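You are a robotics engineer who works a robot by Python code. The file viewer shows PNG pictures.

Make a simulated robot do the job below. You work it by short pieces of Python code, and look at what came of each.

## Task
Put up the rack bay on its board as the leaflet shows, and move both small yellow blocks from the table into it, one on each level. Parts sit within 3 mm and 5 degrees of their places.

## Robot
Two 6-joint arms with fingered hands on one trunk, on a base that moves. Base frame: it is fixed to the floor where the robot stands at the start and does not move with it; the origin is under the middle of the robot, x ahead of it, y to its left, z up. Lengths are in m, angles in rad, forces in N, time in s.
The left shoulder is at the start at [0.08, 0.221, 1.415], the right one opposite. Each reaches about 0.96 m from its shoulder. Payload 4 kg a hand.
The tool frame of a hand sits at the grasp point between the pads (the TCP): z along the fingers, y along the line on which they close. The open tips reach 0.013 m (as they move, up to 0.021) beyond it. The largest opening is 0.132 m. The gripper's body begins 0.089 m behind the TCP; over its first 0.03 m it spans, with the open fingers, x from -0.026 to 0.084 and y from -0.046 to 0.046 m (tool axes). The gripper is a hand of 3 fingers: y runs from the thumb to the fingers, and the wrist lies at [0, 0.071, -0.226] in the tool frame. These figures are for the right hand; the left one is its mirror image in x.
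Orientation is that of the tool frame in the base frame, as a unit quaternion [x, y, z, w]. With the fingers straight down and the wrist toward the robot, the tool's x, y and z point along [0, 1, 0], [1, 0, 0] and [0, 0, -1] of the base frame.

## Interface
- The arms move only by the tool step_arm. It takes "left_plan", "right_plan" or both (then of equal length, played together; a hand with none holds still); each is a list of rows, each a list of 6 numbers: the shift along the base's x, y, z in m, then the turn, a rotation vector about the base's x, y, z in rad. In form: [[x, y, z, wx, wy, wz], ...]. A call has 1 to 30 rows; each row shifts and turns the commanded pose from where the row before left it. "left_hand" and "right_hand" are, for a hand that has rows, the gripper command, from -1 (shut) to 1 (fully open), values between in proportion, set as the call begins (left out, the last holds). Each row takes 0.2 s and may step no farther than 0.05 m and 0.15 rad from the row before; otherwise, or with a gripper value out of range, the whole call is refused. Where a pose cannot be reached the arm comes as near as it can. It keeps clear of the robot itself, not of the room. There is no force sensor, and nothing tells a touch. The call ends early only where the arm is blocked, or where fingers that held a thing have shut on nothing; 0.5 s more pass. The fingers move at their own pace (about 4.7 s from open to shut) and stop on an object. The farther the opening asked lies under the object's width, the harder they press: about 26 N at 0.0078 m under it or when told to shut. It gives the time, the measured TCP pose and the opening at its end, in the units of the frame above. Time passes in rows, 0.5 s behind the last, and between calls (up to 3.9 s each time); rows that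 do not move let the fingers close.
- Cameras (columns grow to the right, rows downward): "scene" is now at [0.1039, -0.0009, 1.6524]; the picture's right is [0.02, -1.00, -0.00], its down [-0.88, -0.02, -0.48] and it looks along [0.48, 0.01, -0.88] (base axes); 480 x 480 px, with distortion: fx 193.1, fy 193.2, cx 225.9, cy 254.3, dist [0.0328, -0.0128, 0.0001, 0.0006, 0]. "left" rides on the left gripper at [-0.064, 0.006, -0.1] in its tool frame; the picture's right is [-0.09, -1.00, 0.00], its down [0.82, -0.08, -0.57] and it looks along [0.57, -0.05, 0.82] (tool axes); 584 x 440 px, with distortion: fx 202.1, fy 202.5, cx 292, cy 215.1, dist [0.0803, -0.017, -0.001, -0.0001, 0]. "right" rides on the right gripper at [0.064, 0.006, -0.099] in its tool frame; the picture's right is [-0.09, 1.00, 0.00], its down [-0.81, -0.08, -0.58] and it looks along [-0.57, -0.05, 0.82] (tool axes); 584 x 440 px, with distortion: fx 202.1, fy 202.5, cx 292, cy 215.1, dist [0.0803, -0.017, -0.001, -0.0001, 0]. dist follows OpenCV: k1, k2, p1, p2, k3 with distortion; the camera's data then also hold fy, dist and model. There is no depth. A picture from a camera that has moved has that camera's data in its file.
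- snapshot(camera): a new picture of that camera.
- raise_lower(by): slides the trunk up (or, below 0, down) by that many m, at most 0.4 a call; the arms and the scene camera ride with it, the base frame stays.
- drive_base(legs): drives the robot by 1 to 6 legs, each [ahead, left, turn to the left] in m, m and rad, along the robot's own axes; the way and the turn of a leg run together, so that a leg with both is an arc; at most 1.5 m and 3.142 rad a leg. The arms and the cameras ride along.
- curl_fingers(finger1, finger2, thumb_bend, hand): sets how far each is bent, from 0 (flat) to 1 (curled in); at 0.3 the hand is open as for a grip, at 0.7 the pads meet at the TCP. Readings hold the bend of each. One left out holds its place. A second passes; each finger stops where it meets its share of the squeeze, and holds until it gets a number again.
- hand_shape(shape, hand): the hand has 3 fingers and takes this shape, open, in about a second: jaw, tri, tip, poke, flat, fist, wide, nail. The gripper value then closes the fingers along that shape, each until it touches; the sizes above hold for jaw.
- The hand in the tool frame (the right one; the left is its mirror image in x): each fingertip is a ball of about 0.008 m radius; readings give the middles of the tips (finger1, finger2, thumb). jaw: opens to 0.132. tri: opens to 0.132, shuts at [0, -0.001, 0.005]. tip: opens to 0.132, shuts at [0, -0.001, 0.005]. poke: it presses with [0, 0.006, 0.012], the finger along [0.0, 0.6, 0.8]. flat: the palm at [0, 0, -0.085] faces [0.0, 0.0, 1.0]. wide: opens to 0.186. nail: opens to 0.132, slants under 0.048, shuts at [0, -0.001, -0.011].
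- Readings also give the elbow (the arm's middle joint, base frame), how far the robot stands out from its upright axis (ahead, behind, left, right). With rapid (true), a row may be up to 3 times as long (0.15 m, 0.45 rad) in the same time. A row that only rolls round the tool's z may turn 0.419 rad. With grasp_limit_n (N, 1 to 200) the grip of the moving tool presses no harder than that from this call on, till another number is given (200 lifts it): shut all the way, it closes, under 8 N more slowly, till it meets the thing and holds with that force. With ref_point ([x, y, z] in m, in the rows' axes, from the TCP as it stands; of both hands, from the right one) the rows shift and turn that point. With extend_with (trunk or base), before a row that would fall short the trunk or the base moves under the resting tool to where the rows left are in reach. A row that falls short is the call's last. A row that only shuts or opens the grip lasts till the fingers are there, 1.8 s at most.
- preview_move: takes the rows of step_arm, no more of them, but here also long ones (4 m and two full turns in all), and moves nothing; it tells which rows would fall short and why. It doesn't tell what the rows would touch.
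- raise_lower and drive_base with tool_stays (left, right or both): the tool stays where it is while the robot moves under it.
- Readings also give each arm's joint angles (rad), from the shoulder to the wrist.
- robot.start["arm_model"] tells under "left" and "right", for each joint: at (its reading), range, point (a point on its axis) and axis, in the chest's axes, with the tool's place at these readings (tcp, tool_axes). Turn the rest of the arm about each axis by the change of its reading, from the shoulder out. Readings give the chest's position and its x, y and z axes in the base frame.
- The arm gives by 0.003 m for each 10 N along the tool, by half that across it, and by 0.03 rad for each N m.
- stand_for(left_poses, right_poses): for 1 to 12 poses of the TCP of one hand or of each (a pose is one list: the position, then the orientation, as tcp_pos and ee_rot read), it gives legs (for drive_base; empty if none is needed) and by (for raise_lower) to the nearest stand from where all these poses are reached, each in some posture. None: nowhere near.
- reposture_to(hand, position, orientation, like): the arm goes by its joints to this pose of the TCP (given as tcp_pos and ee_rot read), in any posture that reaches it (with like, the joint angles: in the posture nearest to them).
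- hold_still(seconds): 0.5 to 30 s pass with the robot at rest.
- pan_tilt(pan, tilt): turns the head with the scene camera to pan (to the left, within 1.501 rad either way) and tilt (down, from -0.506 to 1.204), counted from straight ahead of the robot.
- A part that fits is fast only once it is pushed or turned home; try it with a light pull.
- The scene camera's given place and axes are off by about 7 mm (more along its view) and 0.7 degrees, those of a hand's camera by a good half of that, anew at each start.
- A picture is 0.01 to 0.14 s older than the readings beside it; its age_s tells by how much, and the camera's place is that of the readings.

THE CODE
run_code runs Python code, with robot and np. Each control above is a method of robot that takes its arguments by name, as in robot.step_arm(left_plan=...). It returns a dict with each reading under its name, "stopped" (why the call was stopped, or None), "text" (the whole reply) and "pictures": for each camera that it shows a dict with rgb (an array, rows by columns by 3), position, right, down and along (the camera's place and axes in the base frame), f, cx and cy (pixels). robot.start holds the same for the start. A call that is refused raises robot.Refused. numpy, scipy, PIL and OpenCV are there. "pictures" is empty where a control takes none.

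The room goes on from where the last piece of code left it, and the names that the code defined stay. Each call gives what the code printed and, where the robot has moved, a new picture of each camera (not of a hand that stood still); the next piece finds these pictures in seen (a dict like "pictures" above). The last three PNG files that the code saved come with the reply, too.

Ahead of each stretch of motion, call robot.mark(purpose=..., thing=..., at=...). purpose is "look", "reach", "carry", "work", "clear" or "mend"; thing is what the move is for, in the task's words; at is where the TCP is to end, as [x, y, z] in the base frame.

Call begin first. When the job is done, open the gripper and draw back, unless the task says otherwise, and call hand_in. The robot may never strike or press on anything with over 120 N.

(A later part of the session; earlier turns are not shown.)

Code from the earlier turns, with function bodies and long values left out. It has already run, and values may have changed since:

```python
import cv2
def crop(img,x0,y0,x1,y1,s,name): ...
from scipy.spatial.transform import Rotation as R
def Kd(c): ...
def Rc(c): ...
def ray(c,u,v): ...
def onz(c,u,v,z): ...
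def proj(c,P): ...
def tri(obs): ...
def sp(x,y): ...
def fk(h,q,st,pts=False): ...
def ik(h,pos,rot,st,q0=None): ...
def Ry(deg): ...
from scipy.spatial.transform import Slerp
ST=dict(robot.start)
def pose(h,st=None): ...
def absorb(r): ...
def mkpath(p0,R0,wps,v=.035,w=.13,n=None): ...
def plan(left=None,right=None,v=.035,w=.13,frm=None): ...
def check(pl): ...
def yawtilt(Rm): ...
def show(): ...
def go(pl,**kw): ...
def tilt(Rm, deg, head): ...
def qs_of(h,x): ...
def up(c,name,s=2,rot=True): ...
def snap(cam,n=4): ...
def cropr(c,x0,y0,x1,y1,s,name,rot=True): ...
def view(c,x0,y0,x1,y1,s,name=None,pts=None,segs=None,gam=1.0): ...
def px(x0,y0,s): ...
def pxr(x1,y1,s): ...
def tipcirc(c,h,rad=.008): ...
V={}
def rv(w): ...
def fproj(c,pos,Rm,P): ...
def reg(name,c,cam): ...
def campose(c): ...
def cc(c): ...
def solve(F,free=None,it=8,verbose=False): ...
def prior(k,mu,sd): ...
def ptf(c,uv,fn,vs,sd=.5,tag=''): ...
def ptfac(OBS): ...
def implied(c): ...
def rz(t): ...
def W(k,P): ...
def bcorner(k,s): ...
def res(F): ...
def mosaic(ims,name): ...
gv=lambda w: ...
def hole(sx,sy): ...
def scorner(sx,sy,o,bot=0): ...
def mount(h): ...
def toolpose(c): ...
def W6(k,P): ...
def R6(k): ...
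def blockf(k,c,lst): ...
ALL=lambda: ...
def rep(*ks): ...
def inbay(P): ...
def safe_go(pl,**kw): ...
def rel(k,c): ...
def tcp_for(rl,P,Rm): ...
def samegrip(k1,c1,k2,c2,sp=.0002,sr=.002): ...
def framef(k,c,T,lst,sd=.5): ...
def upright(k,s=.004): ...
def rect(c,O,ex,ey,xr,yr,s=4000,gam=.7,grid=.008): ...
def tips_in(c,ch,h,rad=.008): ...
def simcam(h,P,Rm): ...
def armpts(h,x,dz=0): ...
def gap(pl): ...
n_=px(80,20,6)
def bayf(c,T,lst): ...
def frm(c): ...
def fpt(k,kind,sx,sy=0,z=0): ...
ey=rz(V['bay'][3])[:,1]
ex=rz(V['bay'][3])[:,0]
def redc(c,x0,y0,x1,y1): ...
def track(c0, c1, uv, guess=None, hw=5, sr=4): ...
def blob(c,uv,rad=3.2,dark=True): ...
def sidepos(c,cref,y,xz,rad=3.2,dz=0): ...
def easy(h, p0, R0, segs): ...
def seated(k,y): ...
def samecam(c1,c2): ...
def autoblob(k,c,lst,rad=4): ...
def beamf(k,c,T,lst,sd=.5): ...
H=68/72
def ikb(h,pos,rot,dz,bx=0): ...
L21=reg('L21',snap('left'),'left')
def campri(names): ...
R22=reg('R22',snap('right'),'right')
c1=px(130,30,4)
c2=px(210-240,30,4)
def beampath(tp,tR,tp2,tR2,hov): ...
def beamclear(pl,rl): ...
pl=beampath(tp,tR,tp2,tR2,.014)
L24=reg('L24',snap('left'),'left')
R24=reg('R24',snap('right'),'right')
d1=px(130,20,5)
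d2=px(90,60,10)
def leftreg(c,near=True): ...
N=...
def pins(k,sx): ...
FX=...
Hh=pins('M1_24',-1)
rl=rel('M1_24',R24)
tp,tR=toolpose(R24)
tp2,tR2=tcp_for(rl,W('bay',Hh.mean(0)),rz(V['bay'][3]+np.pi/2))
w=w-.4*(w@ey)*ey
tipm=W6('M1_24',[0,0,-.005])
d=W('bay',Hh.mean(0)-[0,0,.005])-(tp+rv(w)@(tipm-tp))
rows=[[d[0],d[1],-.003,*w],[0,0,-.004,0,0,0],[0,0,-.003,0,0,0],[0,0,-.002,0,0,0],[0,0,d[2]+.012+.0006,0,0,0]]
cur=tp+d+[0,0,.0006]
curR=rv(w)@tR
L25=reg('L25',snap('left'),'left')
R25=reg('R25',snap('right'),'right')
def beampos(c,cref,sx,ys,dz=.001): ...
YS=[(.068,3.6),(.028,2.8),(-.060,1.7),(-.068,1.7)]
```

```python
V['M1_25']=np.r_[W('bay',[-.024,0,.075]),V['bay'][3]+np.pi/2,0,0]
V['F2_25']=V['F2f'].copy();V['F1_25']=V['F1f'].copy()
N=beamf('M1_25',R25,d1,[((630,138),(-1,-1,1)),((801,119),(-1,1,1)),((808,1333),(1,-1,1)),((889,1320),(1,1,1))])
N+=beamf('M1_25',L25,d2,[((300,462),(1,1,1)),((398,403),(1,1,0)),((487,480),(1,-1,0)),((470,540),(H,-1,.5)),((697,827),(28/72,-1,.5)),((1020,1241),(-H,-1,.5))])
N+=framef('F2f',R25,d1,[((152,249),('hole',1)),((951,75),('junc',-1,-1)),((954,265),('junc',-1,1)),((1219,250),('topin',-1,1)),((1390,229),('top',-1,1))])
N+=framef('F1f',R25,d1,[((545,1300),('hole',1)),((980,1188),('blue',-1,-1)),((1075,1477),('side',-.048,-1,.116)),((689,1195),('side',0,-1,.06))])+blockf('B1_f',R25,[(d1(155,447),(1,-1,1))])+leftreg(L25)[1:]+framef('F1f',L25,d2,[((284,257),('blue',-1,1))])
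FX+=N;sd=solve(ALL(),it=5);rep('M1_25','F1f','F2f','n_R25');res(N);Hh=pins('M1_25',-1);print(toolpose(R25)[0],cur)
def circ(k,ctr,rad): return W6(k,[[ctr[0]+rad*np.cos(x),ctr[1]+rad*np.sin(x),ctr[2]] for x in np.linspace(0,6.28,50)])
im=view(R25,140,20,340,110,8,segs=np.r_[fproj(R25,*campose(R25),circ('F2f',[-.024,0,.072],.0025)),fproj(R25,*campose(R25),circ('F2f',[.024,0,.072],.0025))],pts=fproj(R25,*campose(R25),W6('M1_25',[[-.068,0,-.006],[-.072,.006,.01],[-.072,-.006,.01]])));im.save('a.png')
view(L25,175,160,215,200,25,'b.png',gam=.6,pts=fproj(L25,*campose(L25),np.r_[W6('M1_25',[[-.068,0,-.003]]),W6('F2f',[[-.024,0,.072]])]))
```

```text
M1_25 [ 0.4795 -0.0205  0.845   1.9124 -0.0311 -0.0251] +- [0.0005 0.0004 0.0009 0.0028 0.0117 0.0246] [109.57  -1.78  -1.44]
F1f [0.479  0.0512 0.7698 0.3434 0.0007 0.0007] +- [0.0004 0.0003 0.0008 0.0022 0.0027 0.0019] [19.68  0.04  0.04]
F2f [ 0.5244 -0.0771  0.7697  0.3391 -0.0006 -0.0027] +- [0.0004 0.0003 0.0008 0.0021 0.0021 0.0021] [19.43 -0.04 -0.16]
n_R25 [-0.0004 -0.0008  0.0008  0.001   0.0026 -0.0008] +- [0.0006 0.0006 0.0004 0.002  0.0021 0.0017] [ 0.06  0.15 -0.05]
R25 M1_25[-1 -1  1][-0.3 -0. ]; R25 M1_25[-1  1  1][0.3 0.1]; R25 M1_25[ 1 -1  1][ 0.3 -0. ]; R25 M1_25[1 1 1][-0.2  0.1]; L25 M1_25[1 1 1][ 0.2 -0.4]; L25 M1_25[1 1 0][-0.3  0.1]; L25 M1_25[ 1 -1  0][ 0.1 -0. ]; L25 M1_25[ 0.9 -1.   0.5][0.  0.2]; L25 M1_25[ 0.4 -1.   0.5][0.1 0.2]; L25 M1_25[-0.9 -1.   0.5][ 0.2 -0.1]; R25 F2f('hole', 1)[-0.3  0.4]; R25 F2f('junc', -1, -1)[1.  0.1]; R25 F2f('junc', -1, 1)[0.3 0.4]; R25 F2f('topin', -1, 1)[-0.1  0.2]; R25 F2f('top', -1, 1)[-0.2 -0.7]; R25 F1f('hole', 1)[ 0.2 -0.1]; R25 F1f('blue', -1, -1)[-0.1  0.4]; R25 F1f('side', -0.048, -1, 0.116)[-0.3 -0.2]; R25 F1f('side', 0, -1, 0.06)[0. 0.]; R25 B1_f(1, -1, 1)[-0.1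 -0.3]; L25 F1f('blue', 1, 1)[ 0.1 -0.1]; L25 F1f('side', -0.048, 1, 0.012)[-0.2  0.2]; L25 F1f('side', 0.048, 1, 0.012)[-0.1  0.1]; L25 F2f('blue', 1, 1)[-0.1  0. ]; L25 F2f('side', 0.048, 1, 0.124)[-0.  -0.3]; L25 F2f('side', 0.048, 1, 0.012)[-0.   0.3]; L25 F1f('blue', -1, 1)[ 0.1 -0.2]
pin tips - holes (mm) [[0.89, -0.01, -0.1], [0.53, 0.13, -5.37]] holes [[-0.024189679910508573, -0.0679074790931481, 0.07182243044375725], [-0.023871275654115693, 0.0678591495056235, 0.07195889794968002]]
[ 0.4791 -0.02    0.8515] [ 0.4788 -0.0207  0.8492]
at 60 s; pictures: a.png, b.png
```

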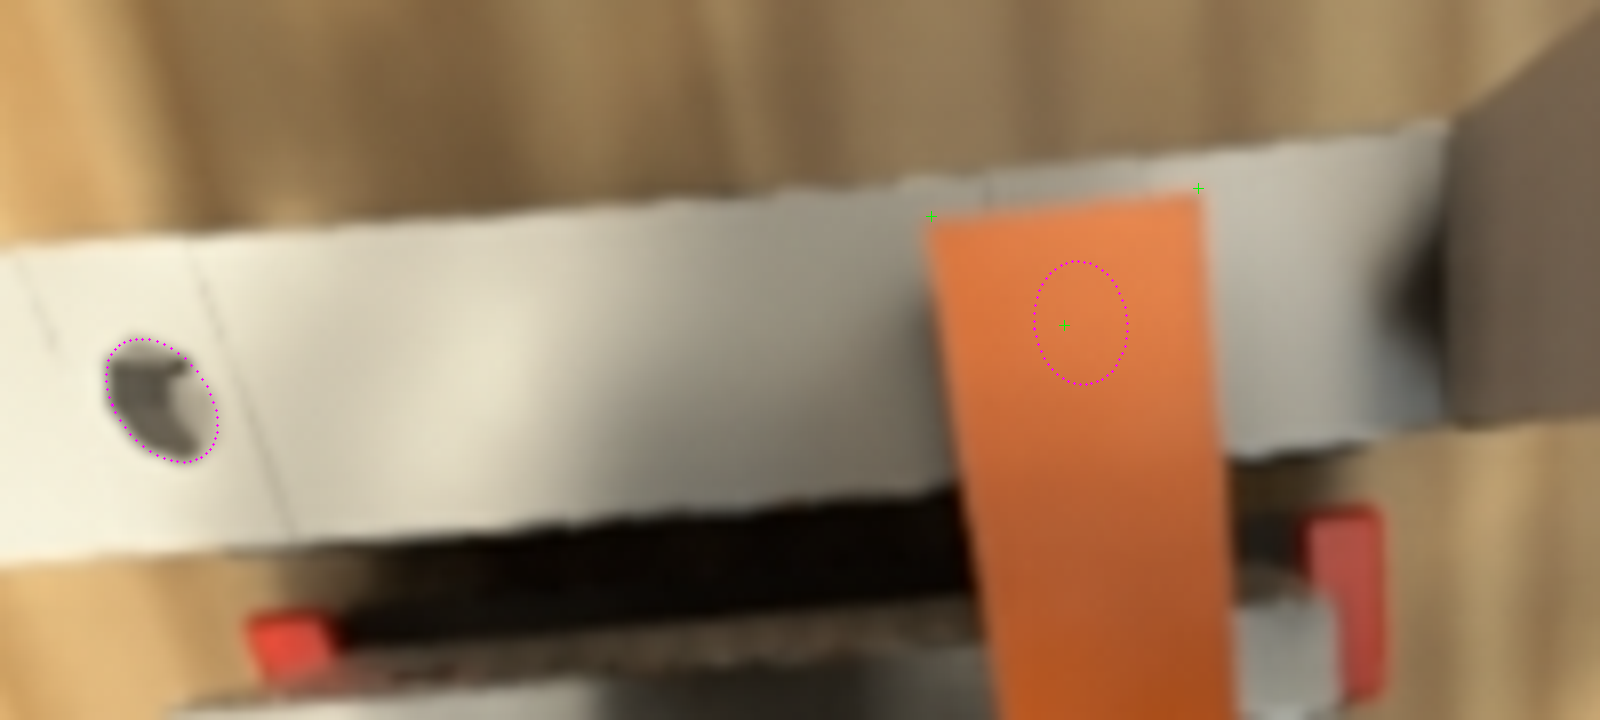

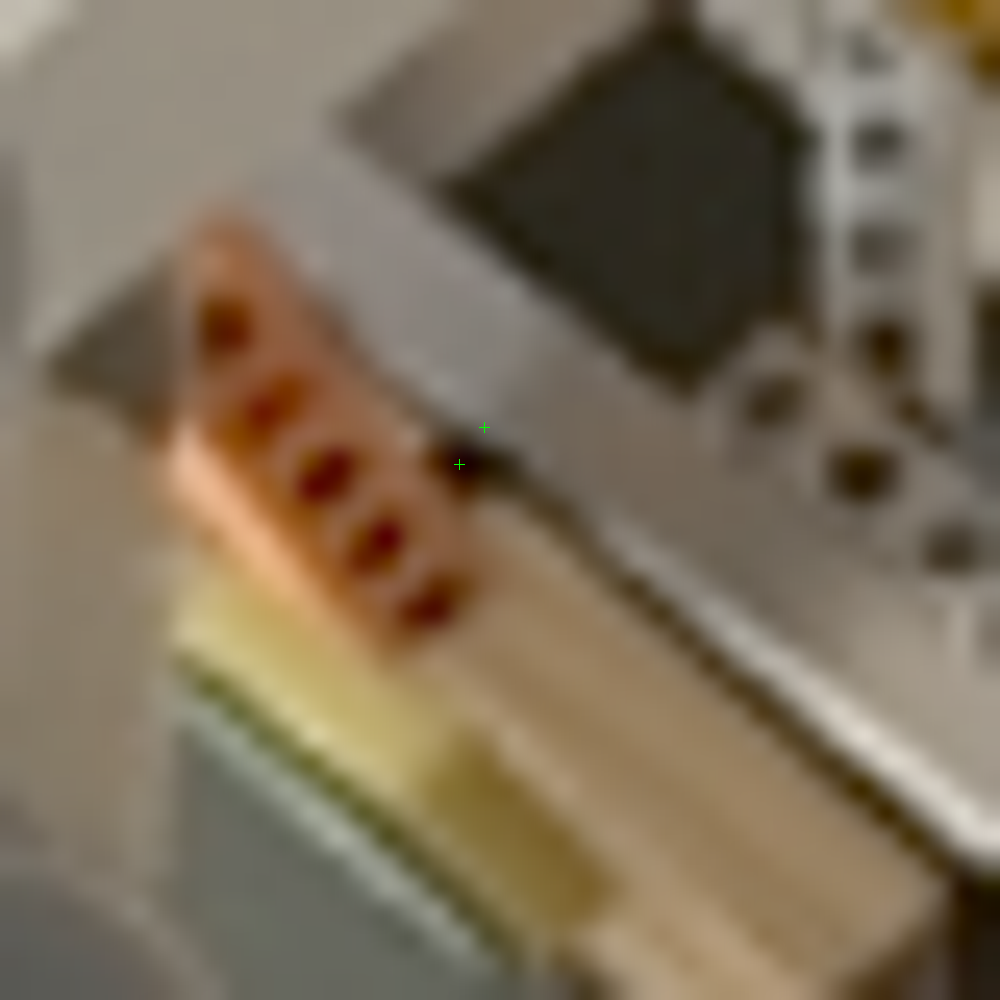

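```python
d=-.0008*ex
rows=[[0,0,.0018,0,0,0],[d[0],d[1],0,0,0,-.0026],[0,0,-.0018,0,0,0]]
r=absorb(robot.step_arm(right_plan=[[float(x) for x in a_] for a_ in rows]));show()
cur=cur+d;curR=rv([0,0,-.0026])@curR
L26=reg('L26',snap('left'),'left');R26=reg('R26',snap('right'),'right')
print(beampos(L26,L24,-1,YS))
view(R26,130,20,420,330,5,'a.png',gam=.8);view(L26,90,60,240,210,10,'b.png',gam=.7)
```

```text
left [0.6148 0.1667 0.8468] (np.float64(-162.03), array([-14.73, -41.18])) 0.1208 [0.34, 0.34, 0.34]
right [ 0.4787 -0.0202  0.8518] (np.float64(-160.72), array([-5.4 , -2.48])) 0.0113 [0.69, 0.69, 0.66]
t 60.7 stopped None chest [0.1719, 0.0002, 1.4648]
([[0.76, 0.36], [0.5, 2.12], [-0.46, -2.08], [0.46, 5.64]], array([0.0417, 0.    ]))
at 61 s; pictures: scene, a.png, b.png
```

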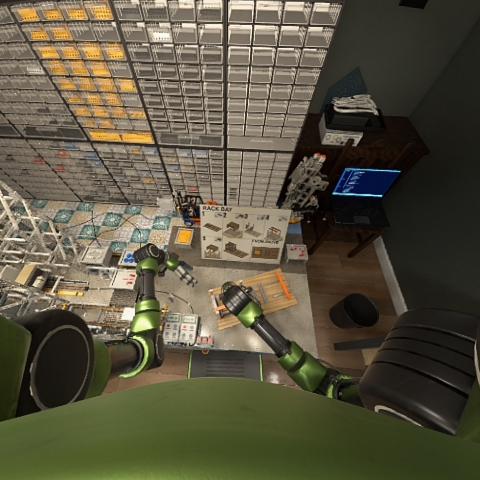

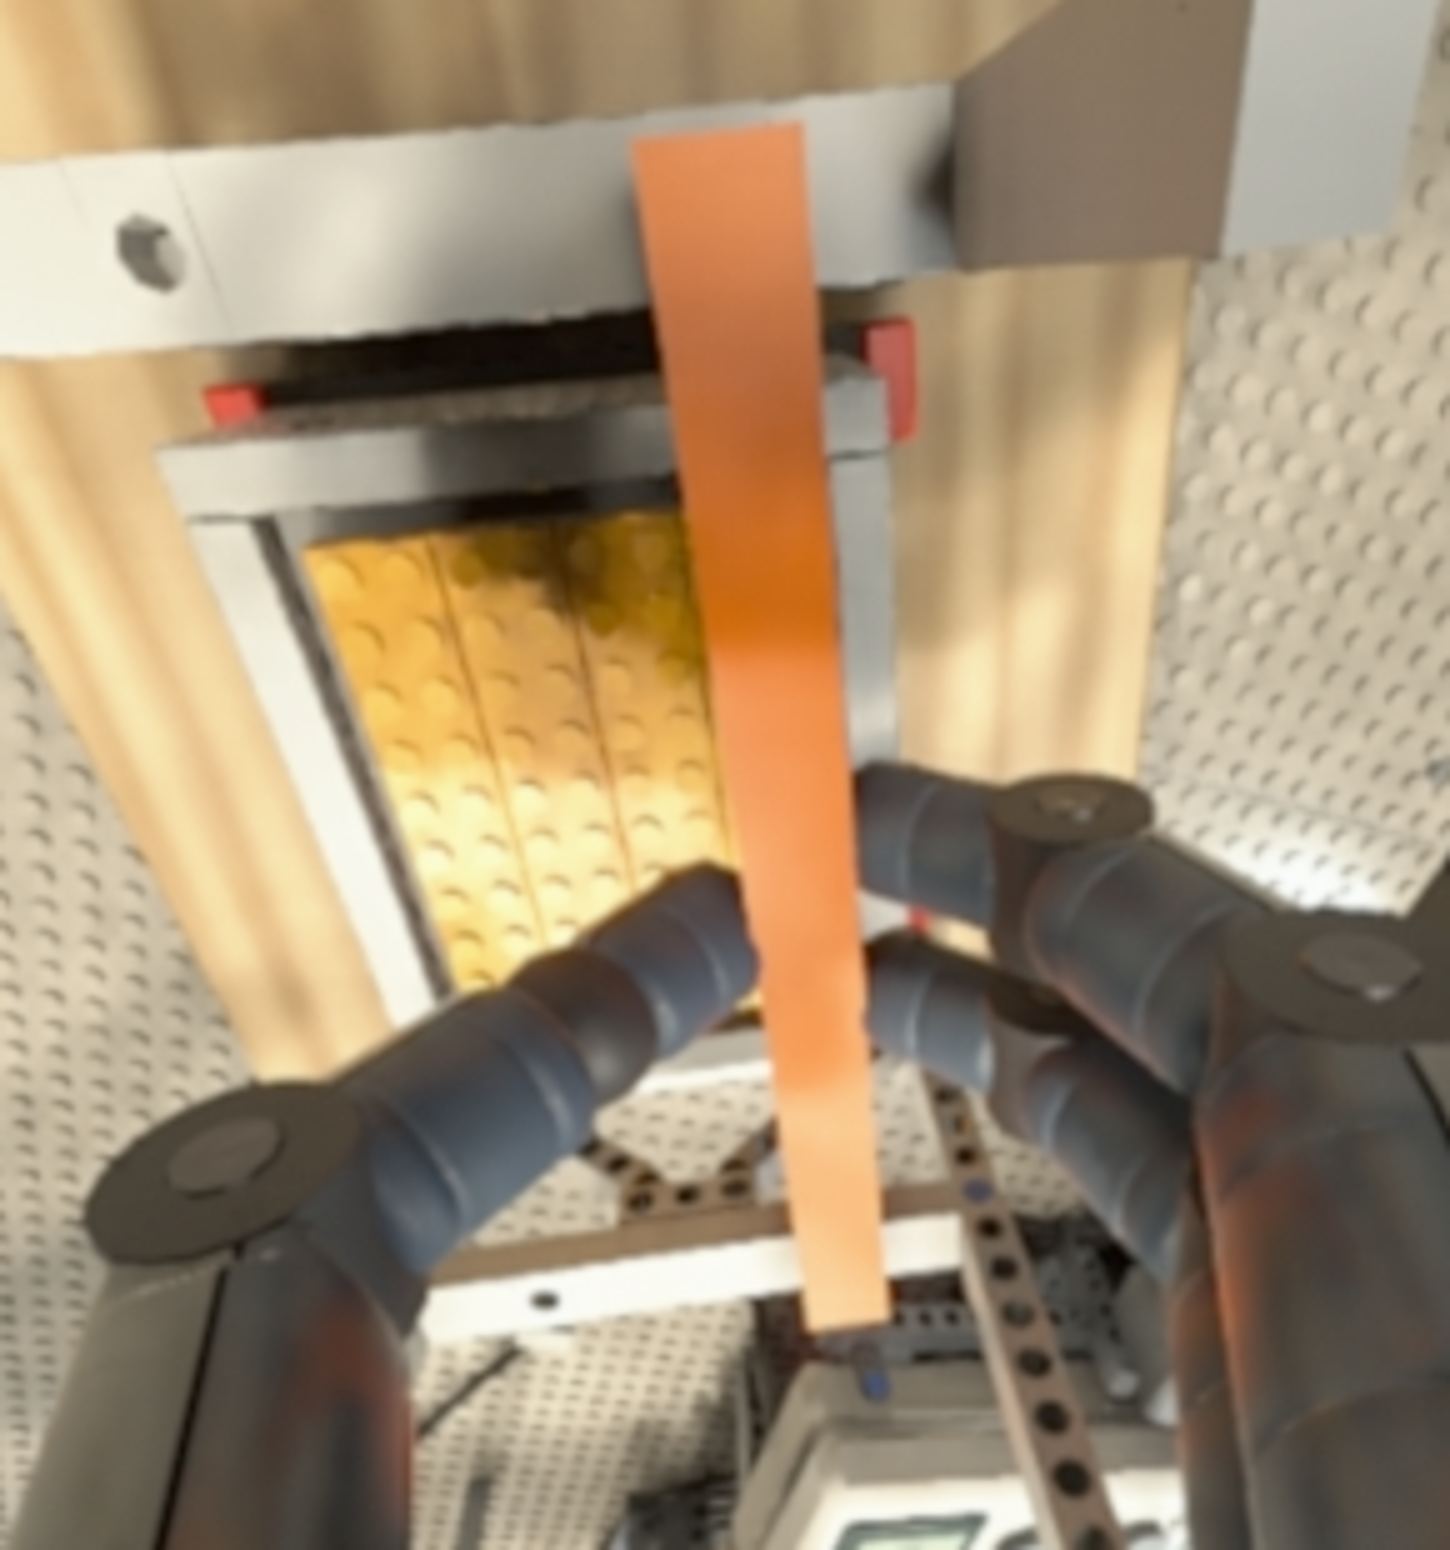

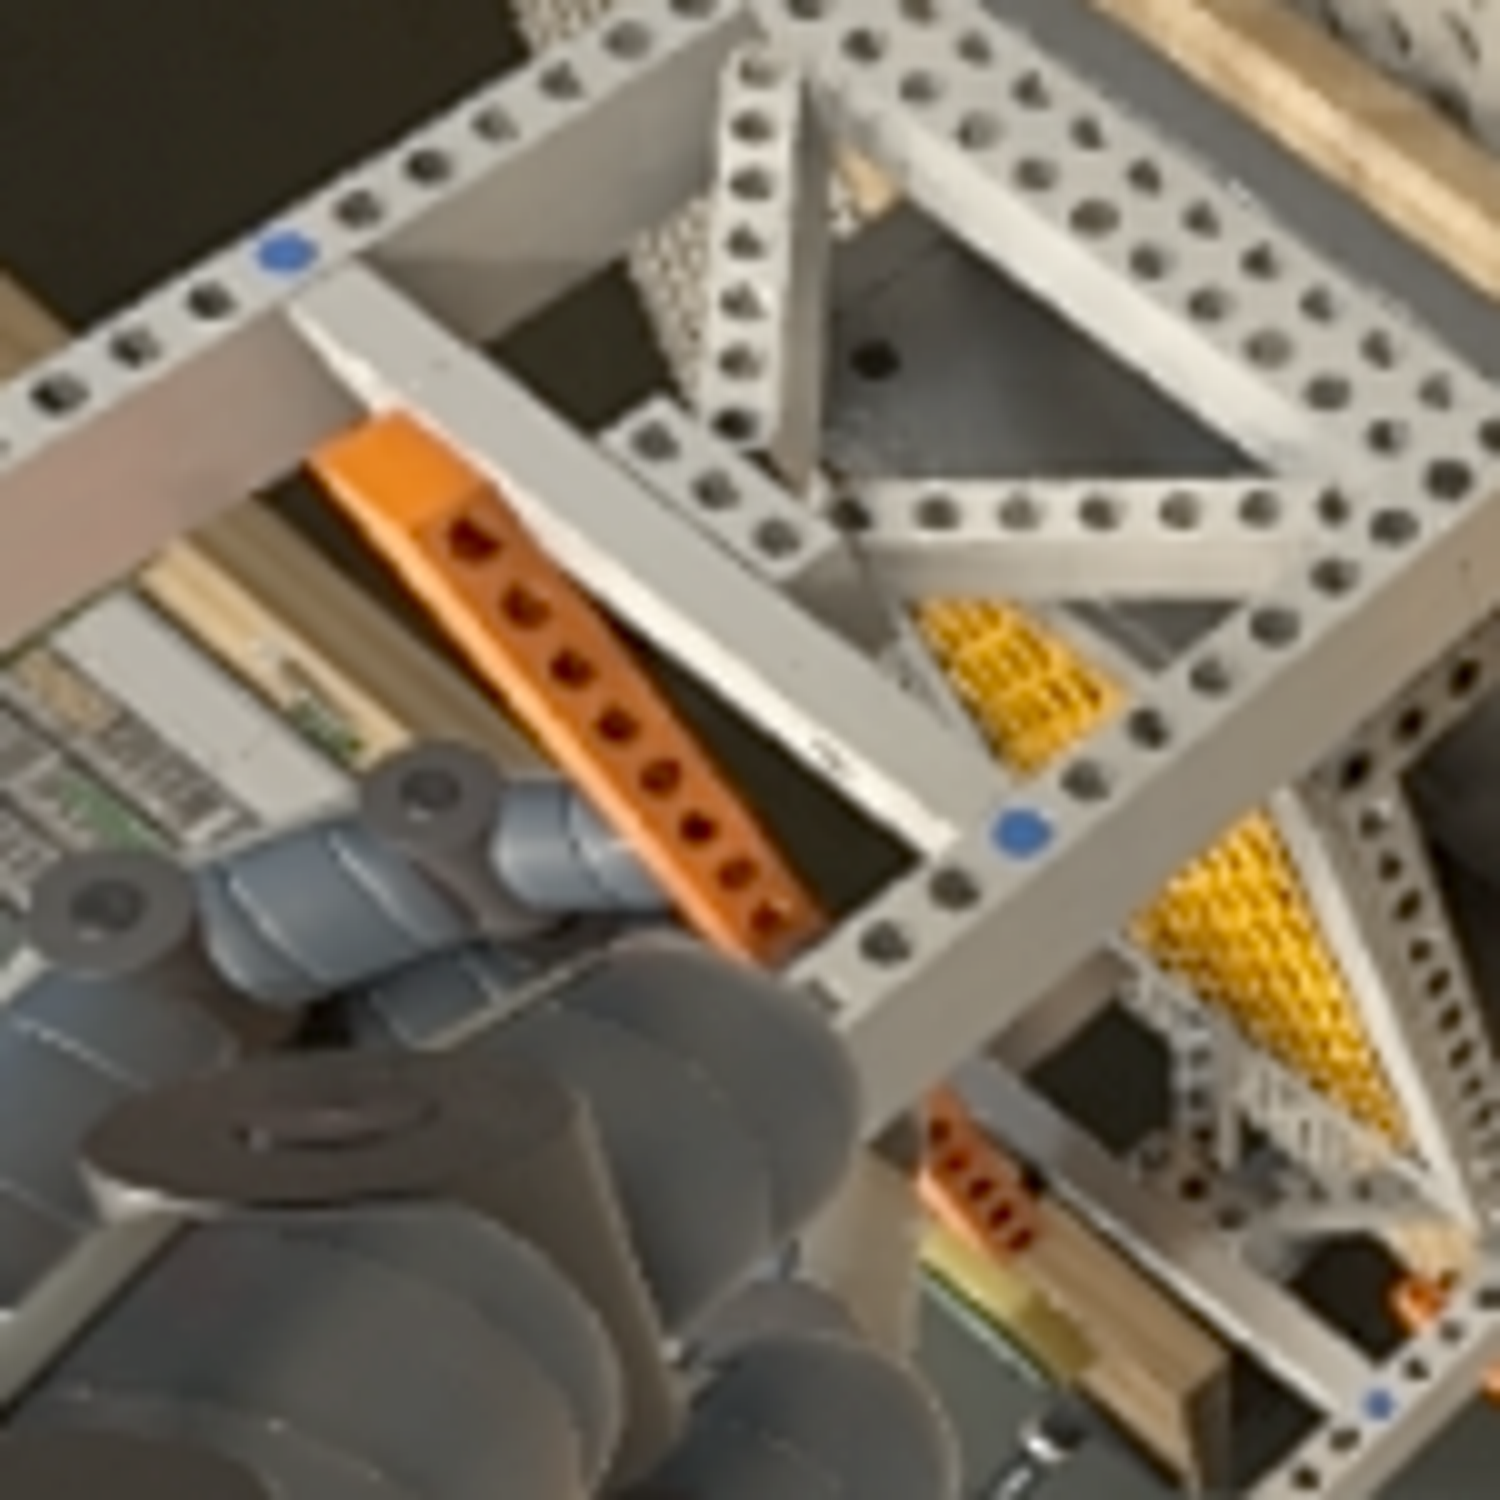

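```python
robot.mark(purpose='mend',thing='first orange beam, whose right pin stands on the rim of its hole',at=[float(x) for x in cur])
r=absorb(robot.step_arm(right_plan=[[0,0,.002,0,0,0],[0,0,.0012,0,0,0]]));show();cur=cur+[0,0,.0032]
L27=reg('L27',snap('left'),'left');R27=reg('R27',snap('right'),'right')
# line-based measurement in the right camera
def edgepts(c,p0,p1,n=12,sr=3.0):
    p0=np.array(p0);p1=np.array(p1);t=(p1-p0)/np.linalg.norm(p1-p0);nn=np.array([-t[1],t[0]]);out=[]
    lin=(c['rgb'].astype(np.float32)/255)**2.2
    for f in np.linspace(0,1,n):
        p=p0+(p1-p0)*f;s=np.arange(-sr-1,sr+1.01,.1);a_=np.arange(-1.5,1.6,.5)
        G=p+s[:,None,None]*nn+a_[None,:,None]*t
        pr=cv2.remap(lin,G[...,0].astype(np.float32),G[...,1].astype(np.float32),cv2.INTER_CUBIC).mean(1)
        g=np.linalg.norm(pr[10:]-pr[:-10],axis=1);ss=s[5:-5];i=g.argmax();w_=np.clip(g-.5*g[i],0,None)*(np.abs(ss-ss[i])<2)
        out.append(p+nn*(w_@ss)/w_.sum())
    return np.array(out)
def edgef(c,k,A,B,fr=(.1,.9),n=8,sd=.4,sr=3.,tag=''):
    A=np.array(A,float);B=np.array(B,float);pts=[]
    for f in np.linspace(*fr,n):
        uv=fproj(c,*campose(c),W6(k,[A+(B-A)*(f-.001),A+(B-A)*(f+.001)]))
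        if 4<uv[0,0]<580 and 4<uv[0,1]<436: pts.append(edgepts(c,uv[0],uv[1],1,sr)[0])
    K_,d_c=Kd(c);q=cv2.undistortPointsIter(np.array(pts)[:,None],K_,d_c,None,None,(3,100,1e-9))[:,0];q=np.c_[q,np.ones(len(q))]
    def f():
        p_,R_=campose(c);Q=(W6(k,[A,B])-p_)@R_;l=np.cross(Q[0],Q[1]);return q@l/np.linalg.norm(l[:2])*202/sd
    return dict(v=['n_'+c['name'],'m_'+c['cam'],k],f=f,rob=2,tag=c['name']+' '+k+' '+tag)
def measure_beam(Rr,Ll,init,sx,other=False):
    nm=Rr['name'][1:];kb,k1,k2='M_'+nm,'F1_'+nm,'F2_'+nm
    V[kb]=init.copy();V[k1]=V['F1f'].copy();V[k2]=V['F2f'].copy()
    free={kb,k1,k2,'n_'+Rr['name'],'n_'+Ll['name']}
    base=[prior(k1,V['F1f'],[.0002]*3+[.003]*3),prior(k2,V['F2f'],[.0002]*3+[.003]*3),prior(kb,init,[.01]*3+[.1]*3)]+campri([Rr['name'],Ll['name']])
    I=lambda *x:x
    for sr in(6,3,2):
        F=list(base)
        F+=[edgef(Rr,kb,[-.072,y,.01],[.072,y,.01],fr,n,sr=sr,tag='side') for y in(-.006,.006) for fr,n in(((.02,.3),6),((.78,.98),4))]
        F+=[edgef(Rr,kb,[x,-.006,.01],[x,.006,.01],(.25,.75),4,sr=min(sr,3.5),tag='end') for x in(-.072,.072)]
        spans=[(.03,.1),(.36,.64)] if other else ([(.03,.1),(.38,.95)] if sx<0 else [(.05,.62),(.9,.97)])
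        if other: spans=[(.38,.62),(.9,.97)]
        F+=[edgef(Rr,k2,[-.044,y,.072],[.044,y,.072],fr,4,sr=sr,tag='bar') for y in(-.006,.006) for fr in spans]
        F+=[edgef(Rr,k2,[x,-.006,.072],[x,.006,.072],(.15,.85),5,sr=sr,tag='junc') for x in(-.044,.044)]
        F+=[edgef(Rr,k2,[sx*x,-.006,.128],[sx*x,.006,.128],(.3,.85),5,sr=sr*2,tag='top') for x in(.044,.052)]+[edgef(Rr,k2,[sx*.044,.006,.128],[sx*.052,.006,.128],(.2,.8),4,sr=sr*2,tag='top')]
        F+=autoblob(k1,Rr,[('side',0,-1,.06),('side',sx*.048,-1,.116),('side',sx*.048,-1,.076)]+([] if other else [('hole',-sx)]),4)
        F+=autoblob(k1,Ll,[('blue',1,1)],4.6)+autoblob(k1,Ll,[('side',-.048,1,.012),('side',.048,1,.012)],3.6)+autoblob(k2,Ll,[('blue',1,1),('side',.048,1,.124),('side',.048,1,.012)],2.4)
        for x,rad in (BH[sx] if sr<6 else []):
            uv=blob(Ll,fproj(Ll,*campose(Ll),W6(kb,[x,-.006,.005]))[0],rad);F.append(ptf(Ll,uv,(lambda x=x:W6(kb,[x,-.006,.005])),[kb],sd=.3,tag='bhole%g'%x))
        if sr<6: F+=[edgef(Ll,kb,[.072,.006,0],[.072,.006,.01],(.25,.75),3,sr=1.5,tag='endv'),edgef(Ll,kb,[.072,.006,.01],[.03,.006,.01],(.1,.6),4,sr=1.5,tag='topedge'),edgef(Ll,kb,[.072,-.006,0],[.03,-.006,0],(.4,.9),4,sr=1.5,tag='botedge')]
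        s_=solve(F,free,it=6)
    print('; '.join('%s %.1f'%(f['tag'][4:],np.sqrt(np.mean(f['f']()**2))*.4) for f in F if f['tag'][0] in'LR'))
    P=inbay(W6(kb,[[-.068,0,-.006],[.068,0,-.006]]));Hh=inbay([W6(k2,[sx*.024,0,.072]),W6(k1,[sx*.024,0,.072])])
    print('pin tips - holes (mm) right, left',((P-Hh)*1000).round(2).tolist(),'roll',round(np.degrees(np.r_[V[kb][4:],0]@ey),2),'+-',np.degrees(s_[kb][5]).round(1),'holes',(Hh*1000).round(2).tolist(),'tool',toolpose(Rr)[0])
    return P-Hh
BH={-1:[(.068,3.8),(.06,3.5),(.028,2.8),(-.068,1.7)],1:[(.068,4)]}
V['n_R26']=V['n_R25']+np.r_[R25['position']-R26['position'],0,0,0]
V['n_R27']=V['n_R25']+np.r_[R25['position']-R27['position']+[0,0,.001],0,0,0]
for c in(L26,L27): V['n_'+c['name']]=V['n_L25']+np.r_[L25['position']-c['position'],0,0,0]
measure_beam(R24,L24,V['M1_24'],-1);measure_beam(R25,L25,V['M1_25'],-1);measure_beam(R26,L26,V['M1_25'],-1);measure_beam(R27,L27,V['M1_25']+[0,0,.001,0,0,0],-1);print(cur)
view(R27,130,20,420,330,5,'a.png',gam=.8);view(L27,90,60,240,210,10,'b.png',gam=.7)
```

```text
left [0.6146 0.1666 0.8469] (np.float64(-162.03), array([-14.73, -41.18])) 0.1208 [0.34, 0.34, 0.34]
right [ 0.4773 -0.0223  0.8519] (np.float64(-160.72), array([-5.47, -2.57])) 0.0113 [0.69, 0.69, 0.66]
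t 61.5 stopped None chest [0.1723, 0.0001, 1.4648]
M_24 side 0.8; M_24 side 0.4; M_24 side 0.2; M_24 side 0.3; M_24 end 0.3; M_24 end 0.1; F2_24 bar 0.4; F2_24 bar 0.4; F2_24 bar 0.4; F2_24 bar 0.4; F2_24 junc 1.1; F2_24 junc 0.1; F2_24 top 0.5; F2_24 top 0.6; F2_24 top 0.1; F1_24('side', 0, -1, 0.06) 0.0; F1_24('side', -0.048, -1, 0.116) 0.2; F1_24('side', -0.048, -1, 0.076) 0.1; F1_24('hole', 1) 0.0; F1_24('blue', 1, 1) 0.2; F1_24('side', -0.048, 1, 0.012) 0.1; F1_24('side', 0.048, 1, 0.012) 0.1; F2_24('blue', 1, 1) 0.2; F2_24('side', 0.048, 1, 0.124) 0.4; F2_24('side', 0.048, 1, 0.012) 0.1; bhole0.068 0.4; bhole0.06 0.3; bhole0.028 1.1; bhole-0.068 2.1; M_24 endv 0.1; M_24 topedge 0.5; M_24 botedge 0.6
pin tips - holes (mm) right, left [[0.48, -0.02, 14.6], [0.09, 0.26, 8.28]] roll -3.37 +- 1.2 holes [[-24.25, -67.67, 71.66], [-23.85, 67.92, 72.11]] tool [ 0.4779 -0.0194  0.8633]
M_25 side 0.6; M_25 side 0.5; M_25 side 0.7; M_25 side 0.6; M_25 end 0.1; M_25 end 0.2; F2_25 bar 0.4; F2_25 bar 0.6; F2_25 bar 0.5; F2_25 bar 0.2; F2_25 junc 1.1; F2_25 junc 0.1; F2_25 top 0.4; F2_25 top 1.7; F2_25 top 0.1; F1_25('side', 0, -1, 0.06) 0.1; F1_25('side', -0.048, -1, 0.116) 0.3; F1_25('side', -0.048, -1, 0.076) 0.0; F1_25('hole', 1) 0.1; F1_25('blue', 1, 1) 0.1; F1_25('side', -0.048, 1, 0.012) 0.1; F1_25('side', 0.048, 1, 0.012) 0.1; F2_25('blue', 1, 1) 0.1; F2_25('side', 0.048, 1, 0.124) 0.3; F2_25('side', 0.048, 1, 0.012) 0.2; bhole0.068 0.3; bhole0.06 0.3; bhole0.028 0.1; bhole-0.068 0.6; M_25 endv 0.3; M_25 topedge 0.2; M_25 botedge 0.9
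pin tips - holes (mm) right, left [[1.17, -0.08, 1.32], [0.42, -0.22, -5.76]] roll -1.18 +- 1.2 holes [[-24.34, -67.91, 71.65], [-23.91, 68.07, 72.06]] tool [ 0.479  -0.0201  0.8518]
M_26 side 0.6; M_26 side 0.4; M_26 side 0.7; M_26 side 0.5; M_26 end 0.1; M_26 end 0.2; F2_26 bar 0.3; F2_26 bar 0.5; F2_26 bar 0.6; F2_26 bar 0.4; F2_26 junc 1.1; F2_26 junc 0.1; F2_26 top 0.3; F2_26 top 1.4; F2_26 top 2.0; F1_26('side', 0, -1, 0.06) 0.1; F1_26('side', -0.048, -1, 0.116) 0.2; F1_26('side', -0.048, -1, 0.076) 0.0; F1_26('hole', 1) 0.1; F1_26('blue', 1, 1) 0.1; F1_26('side', -0.048, 1, 0.012) 0.1; F1_26('side', 0.048, 1, 0.012) 0.1; F2_26('blue', 1, 1) 0.2; F2_26('side', 0.048, 1, 0.124) 0.3; F2_26('side', 0.048, 1, 0.012) 0.2; bhole0.068 0.2; bhole0.06 0.3; bhole0.028 0.1; bhole-0.068 0.6; M_26 endv 0.2; M_26 topedge 0.2; M_26 botedge 0.9
pin tips - holes (mm) right, left [[0.98, -0.19, 1.38], [0.39, -0.33, -5.8]] roll -0.92 +- 1.2 holes [[-24.41, -67.91, 71.67], [-23.86, 68.06, 72.03]] tool [ 0.479  -0.0203  0.8518]
M_27 side 0.4; M_27 side 0.5; M_27 side 0.5; M_27 side 0.4; M_27 end 0.4; M_27 end 0.1; F2_27 bar 0.4; F2_27 bar 0.7; F2_27 bar 0.6; F2_27 bar 0.4; F2_27 junc 0.8; F2_27 junc 0.2; F2_27 top 0.5; F2_27 top 0.7; F2_27 top 1.9; F1_27('side', 0, -1, 0.06) 0.1; F1_27('side', -0.048, -1, 0.116) 0.7; F1_27('side', -0.048, -1, 0.076) 0.1; F1_27('hole', 1) 0.2; F1_27('blue', 1, 1) 0.9; F1_27('side', -0.048, 1, 0.012) 0.0; F1_27('side', 0.048, 1, 0.012) 0.6; F2_27('blue', 1, 1) 0.1; F2_27('side', 0.048, 1, 0.124) 0.3; F2_27('side', 0.048, 1, 0.012) 0.1; bhole0.068 0.2; bhole0.06 0.3; bhole0.028 0.1; bhole-0.068 0.5; M_27 endv 0.1; M_27 topedge 0.3; M_27 botedge 0.9
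pin tips - holes (mm) right, left [[-0.07, -1.13, -0.67], [-0.15, -0.61, -4.52]] roll -0.41 +- 1.2 holes [[-23.91, -67.63, 71.48], [-24.71, 67.81, 72.15]] tool [ 0.4781 -0.0205  0.8517]
[ 0.4781 -0.021   0.8524]
at 62 s; pictures: scene, a.png, b.png
```

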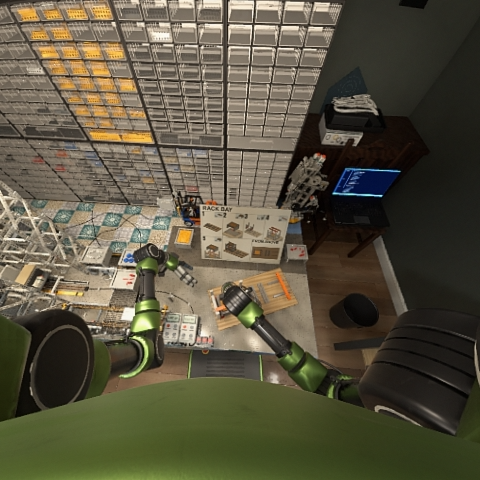

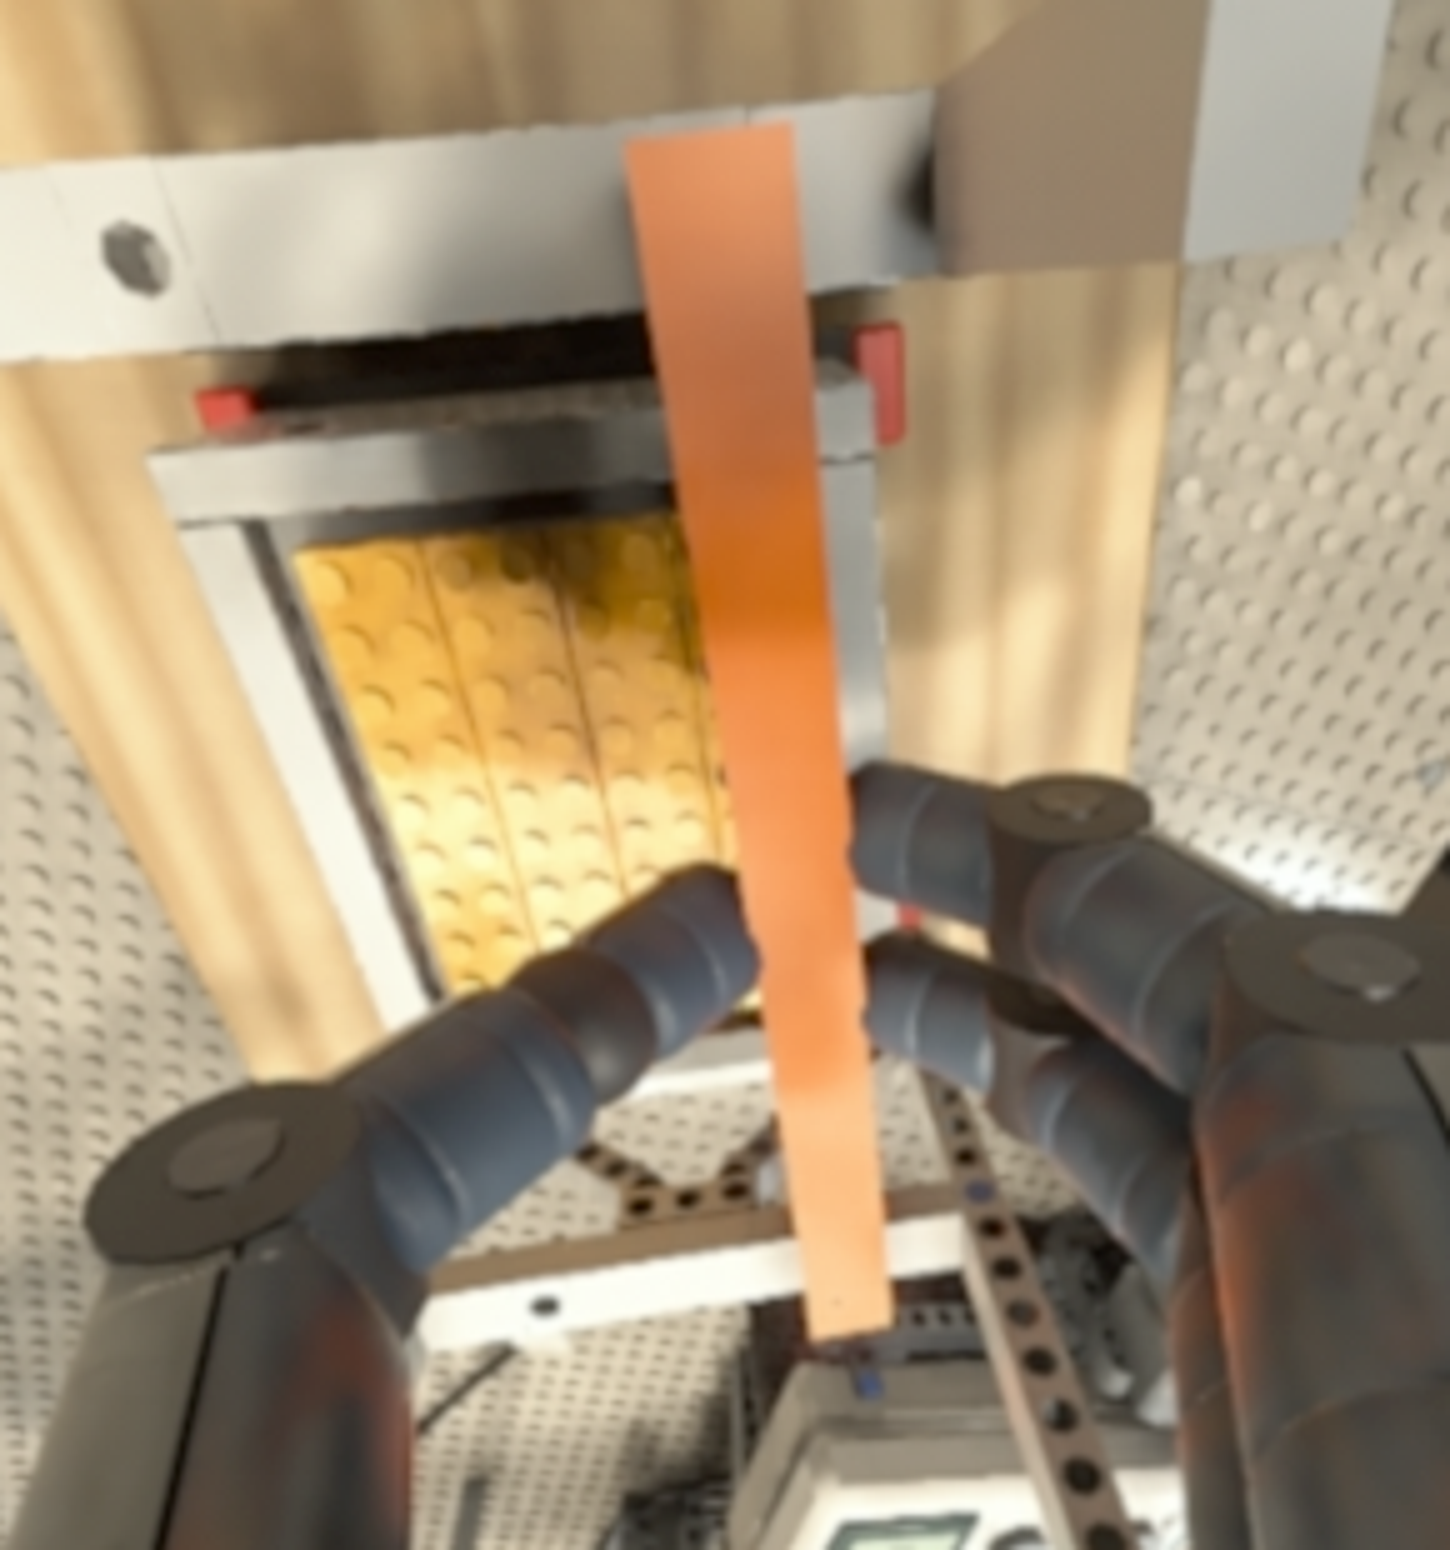

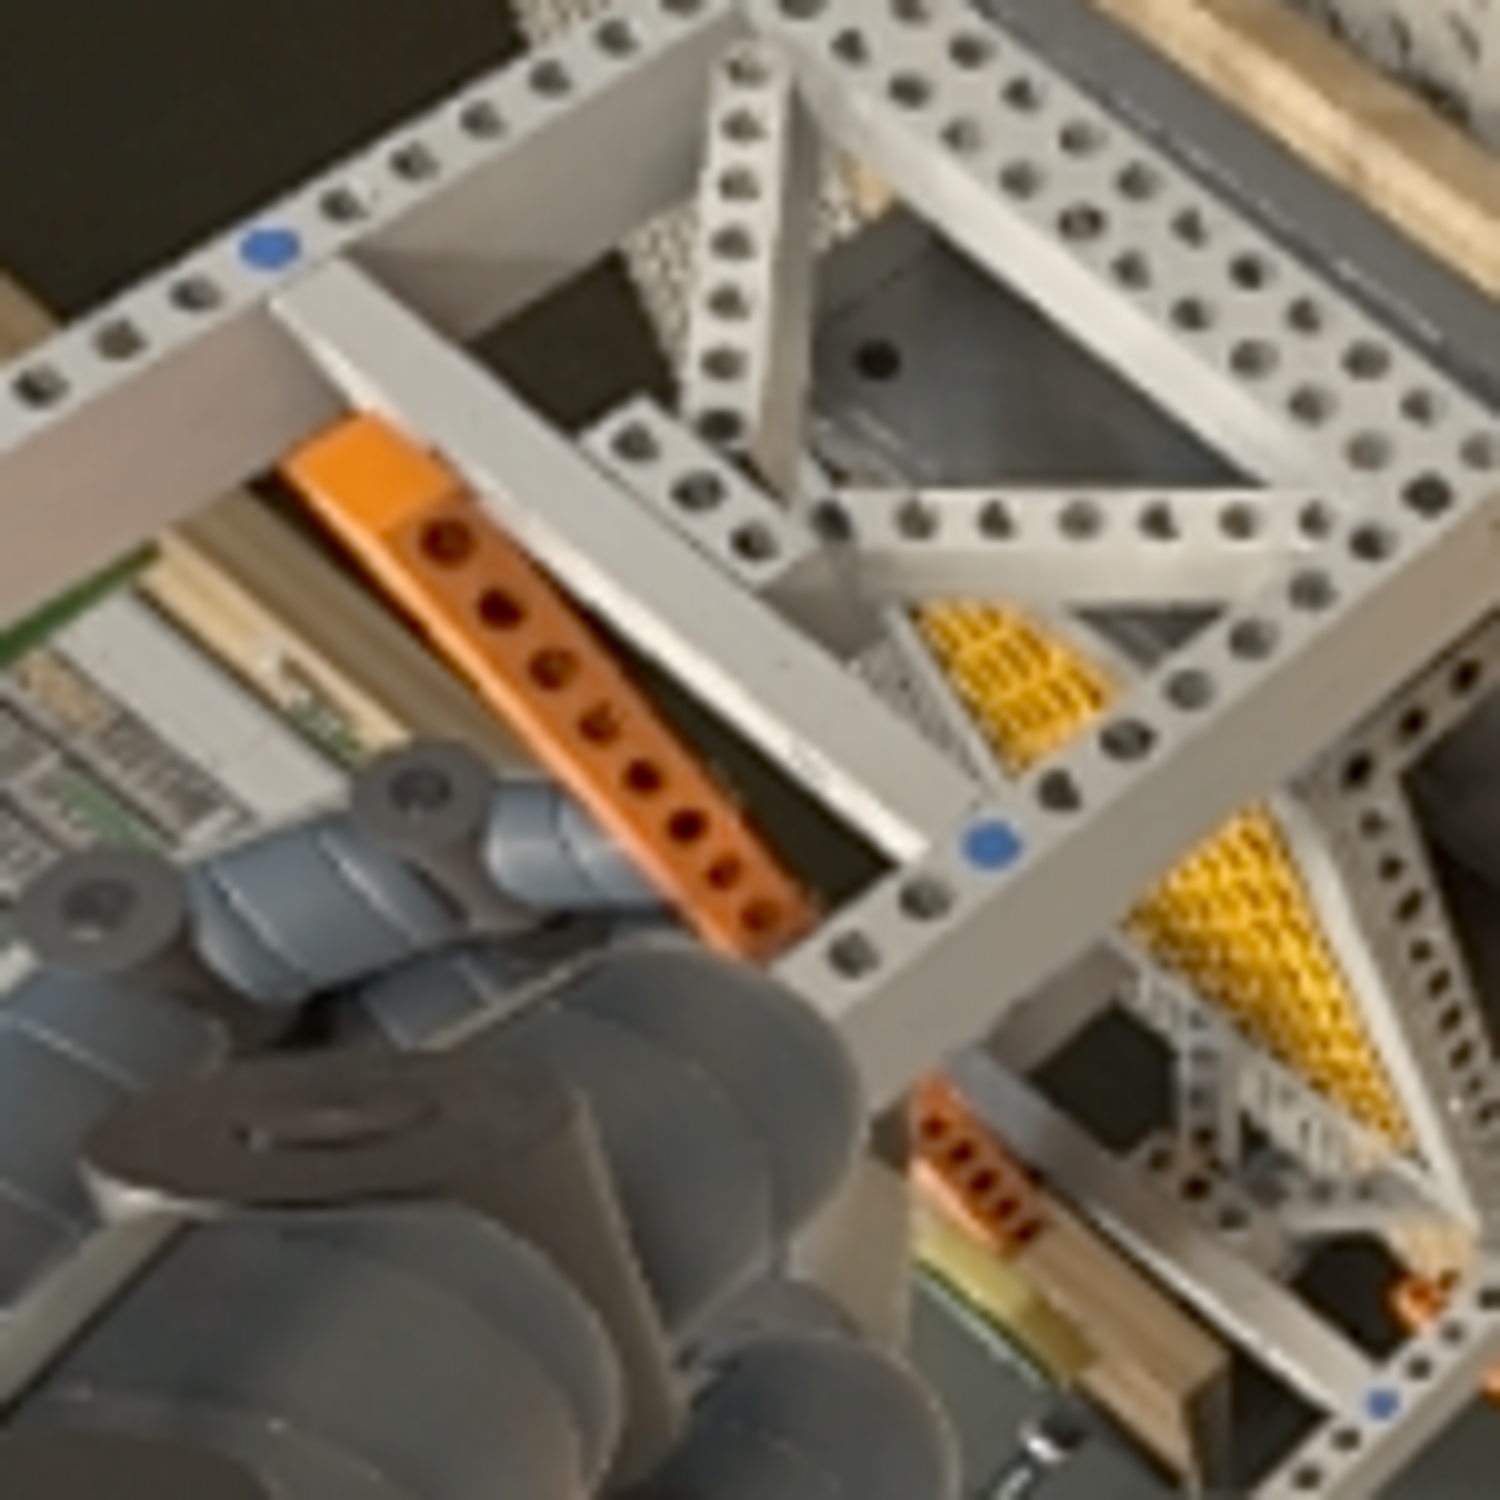

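```python
def bluec(c,uv,rad=5):
    a=c['rgb'].astype(np.float32);g=np.clip(128-(a[...,2]-a[...,0]),0,255);return blob({'rgb':np.dstack([g]*3)},uv,rad)
STAT=[(250,120),(175,44),(259,166),(270,60),(285,112),(220,40)]
def frame1_state(c,cref=L24,show_=True):
    sh=np.median([track(cref,c,u)[0]-u for u in STAT],0);out=[]
    for x,z,kind,y,rad in[(-.048,.012,0,.074,3.6),(.048,.012,0,.074,3.6),(-.048,.068,1,.074,6),(.048,.068,1,.074,6),(.048,.012,0,-.062,2.4),(.048,.068,1,-.062,4),(.048,.124,0,-.062,2.4)]:
        Ps=[]
        for cc_,s_ in((cref,0*sh),(c,sh)):
            g=fproj(cref,*campose(cref),W('bay',[x,y,z+(.0005 if cc_ is c else 0)]))[0]+s_
            uv=(bluec if kind else blob)(cc_,g,rad)-s_;o,dd=ray(cc(cref),*uv);o=inbay(o);dd=dd@rz(V['bay'][3]);Ps.append(o+dd*(y-o[1])/dd[1])
        out.append(((Ps[1]-Ps[0])[[0,2]]*1000).round(1).tolist())
    print(c['name'],'cam shift',sh,'F1 foot near/far',out[:2],'bar near/far',out[2:4],'| F2 foot, bar, top',out[4:]);return out
for c in(L21,L25,L26,L27): frame1_state(c)
for c in(R25,R26,R27): print(c['name'],c['position'],c['st']['right_joint angles'],c['st']['right_fingertips'])
mosaic([view(c,160,35,260,125,8,gam=.6) for c in(L26,L27)],'a.png')
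mosaic([view(c,175,160,215,200,14,gam=.6) for c in(L25,L26,L27)],'b.png')
mosaic([view(c,112,88,152,128,14,gam=.6) for c in(L25,L26,L27)],'c.png')
```

```text
L21 cam shift [0.125  0.0625] F1 foot near/far [[0.0, 0.0], [0.1, 0.0]] bar near/far [[0.1, 0.1], [0.2, 0.1]] | F2 foot, bar, top [[0.0, -0.0], [0.0, -0.1], [-0.0, 0.1]]
L25 cam shift [0.1875 0.0625] F1 foot near/far [[0.1, 0.0], [0.1, 0.0]] bar near/far [[0.1, 0.1], [0.1, 0.0]] | F2 foot, bar, top [[-0.0, -0.1], [-0.1, -0.1], [-0.1, 0.1]]
L26 cam shift [0. 0.] F1 foot near/far [[0.2, -0.1], [0.2, -0.2]] bar near/far [[0.2, -0.3], [0.1, -0.1]] | F2 foot, bar, top [[-0.1, -0.1], [-0.1, -0.1], [-0.3, 0.0]]
L27 cam shift [0.125 0.   ] F1 foot near/far [[-0.7, 0.4], [-0.0, 2.7]] bar near/far [[-1.3, 0.3], [-0.8, 2.7]] | F2 foot, bar, top [[-0.0, -0.3], [-0.0, -0.2], [-0.1, -0.0]]
R25 [ 0.5041 -0.0782  0.9519] [-0.792, -0.319, 0.0, 1.965, -0.288, -1.121, -2.632] [[0.0123, 0.0096, 0.004], [-0.012, 0.0101, 0.005], [0.0001, -0.0127, 0.002]]
R26 [ 0.5042 -0.0785  0.9517] [-0.792, -0.321, 0.0, 1.965, -0.286, -1.119, -2.632] [[0.0123, 0.0096, 0.004], [-0.012, 0.0101, 0.005], [0.0001, -0.0127, 0.002]]
R27 [ 0.5032 -0.081   0.9534] [-0.794, -0.325, 0.0, 1.97, -0.286, -1.122, -2.632] [[0.0123, 0.0096, 0.004], [-0.012, 0.0101, 0.005], [0.0001, -0.0127, 0.002]]
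at 62 s; pictures: a.png, b.png, c.png
```

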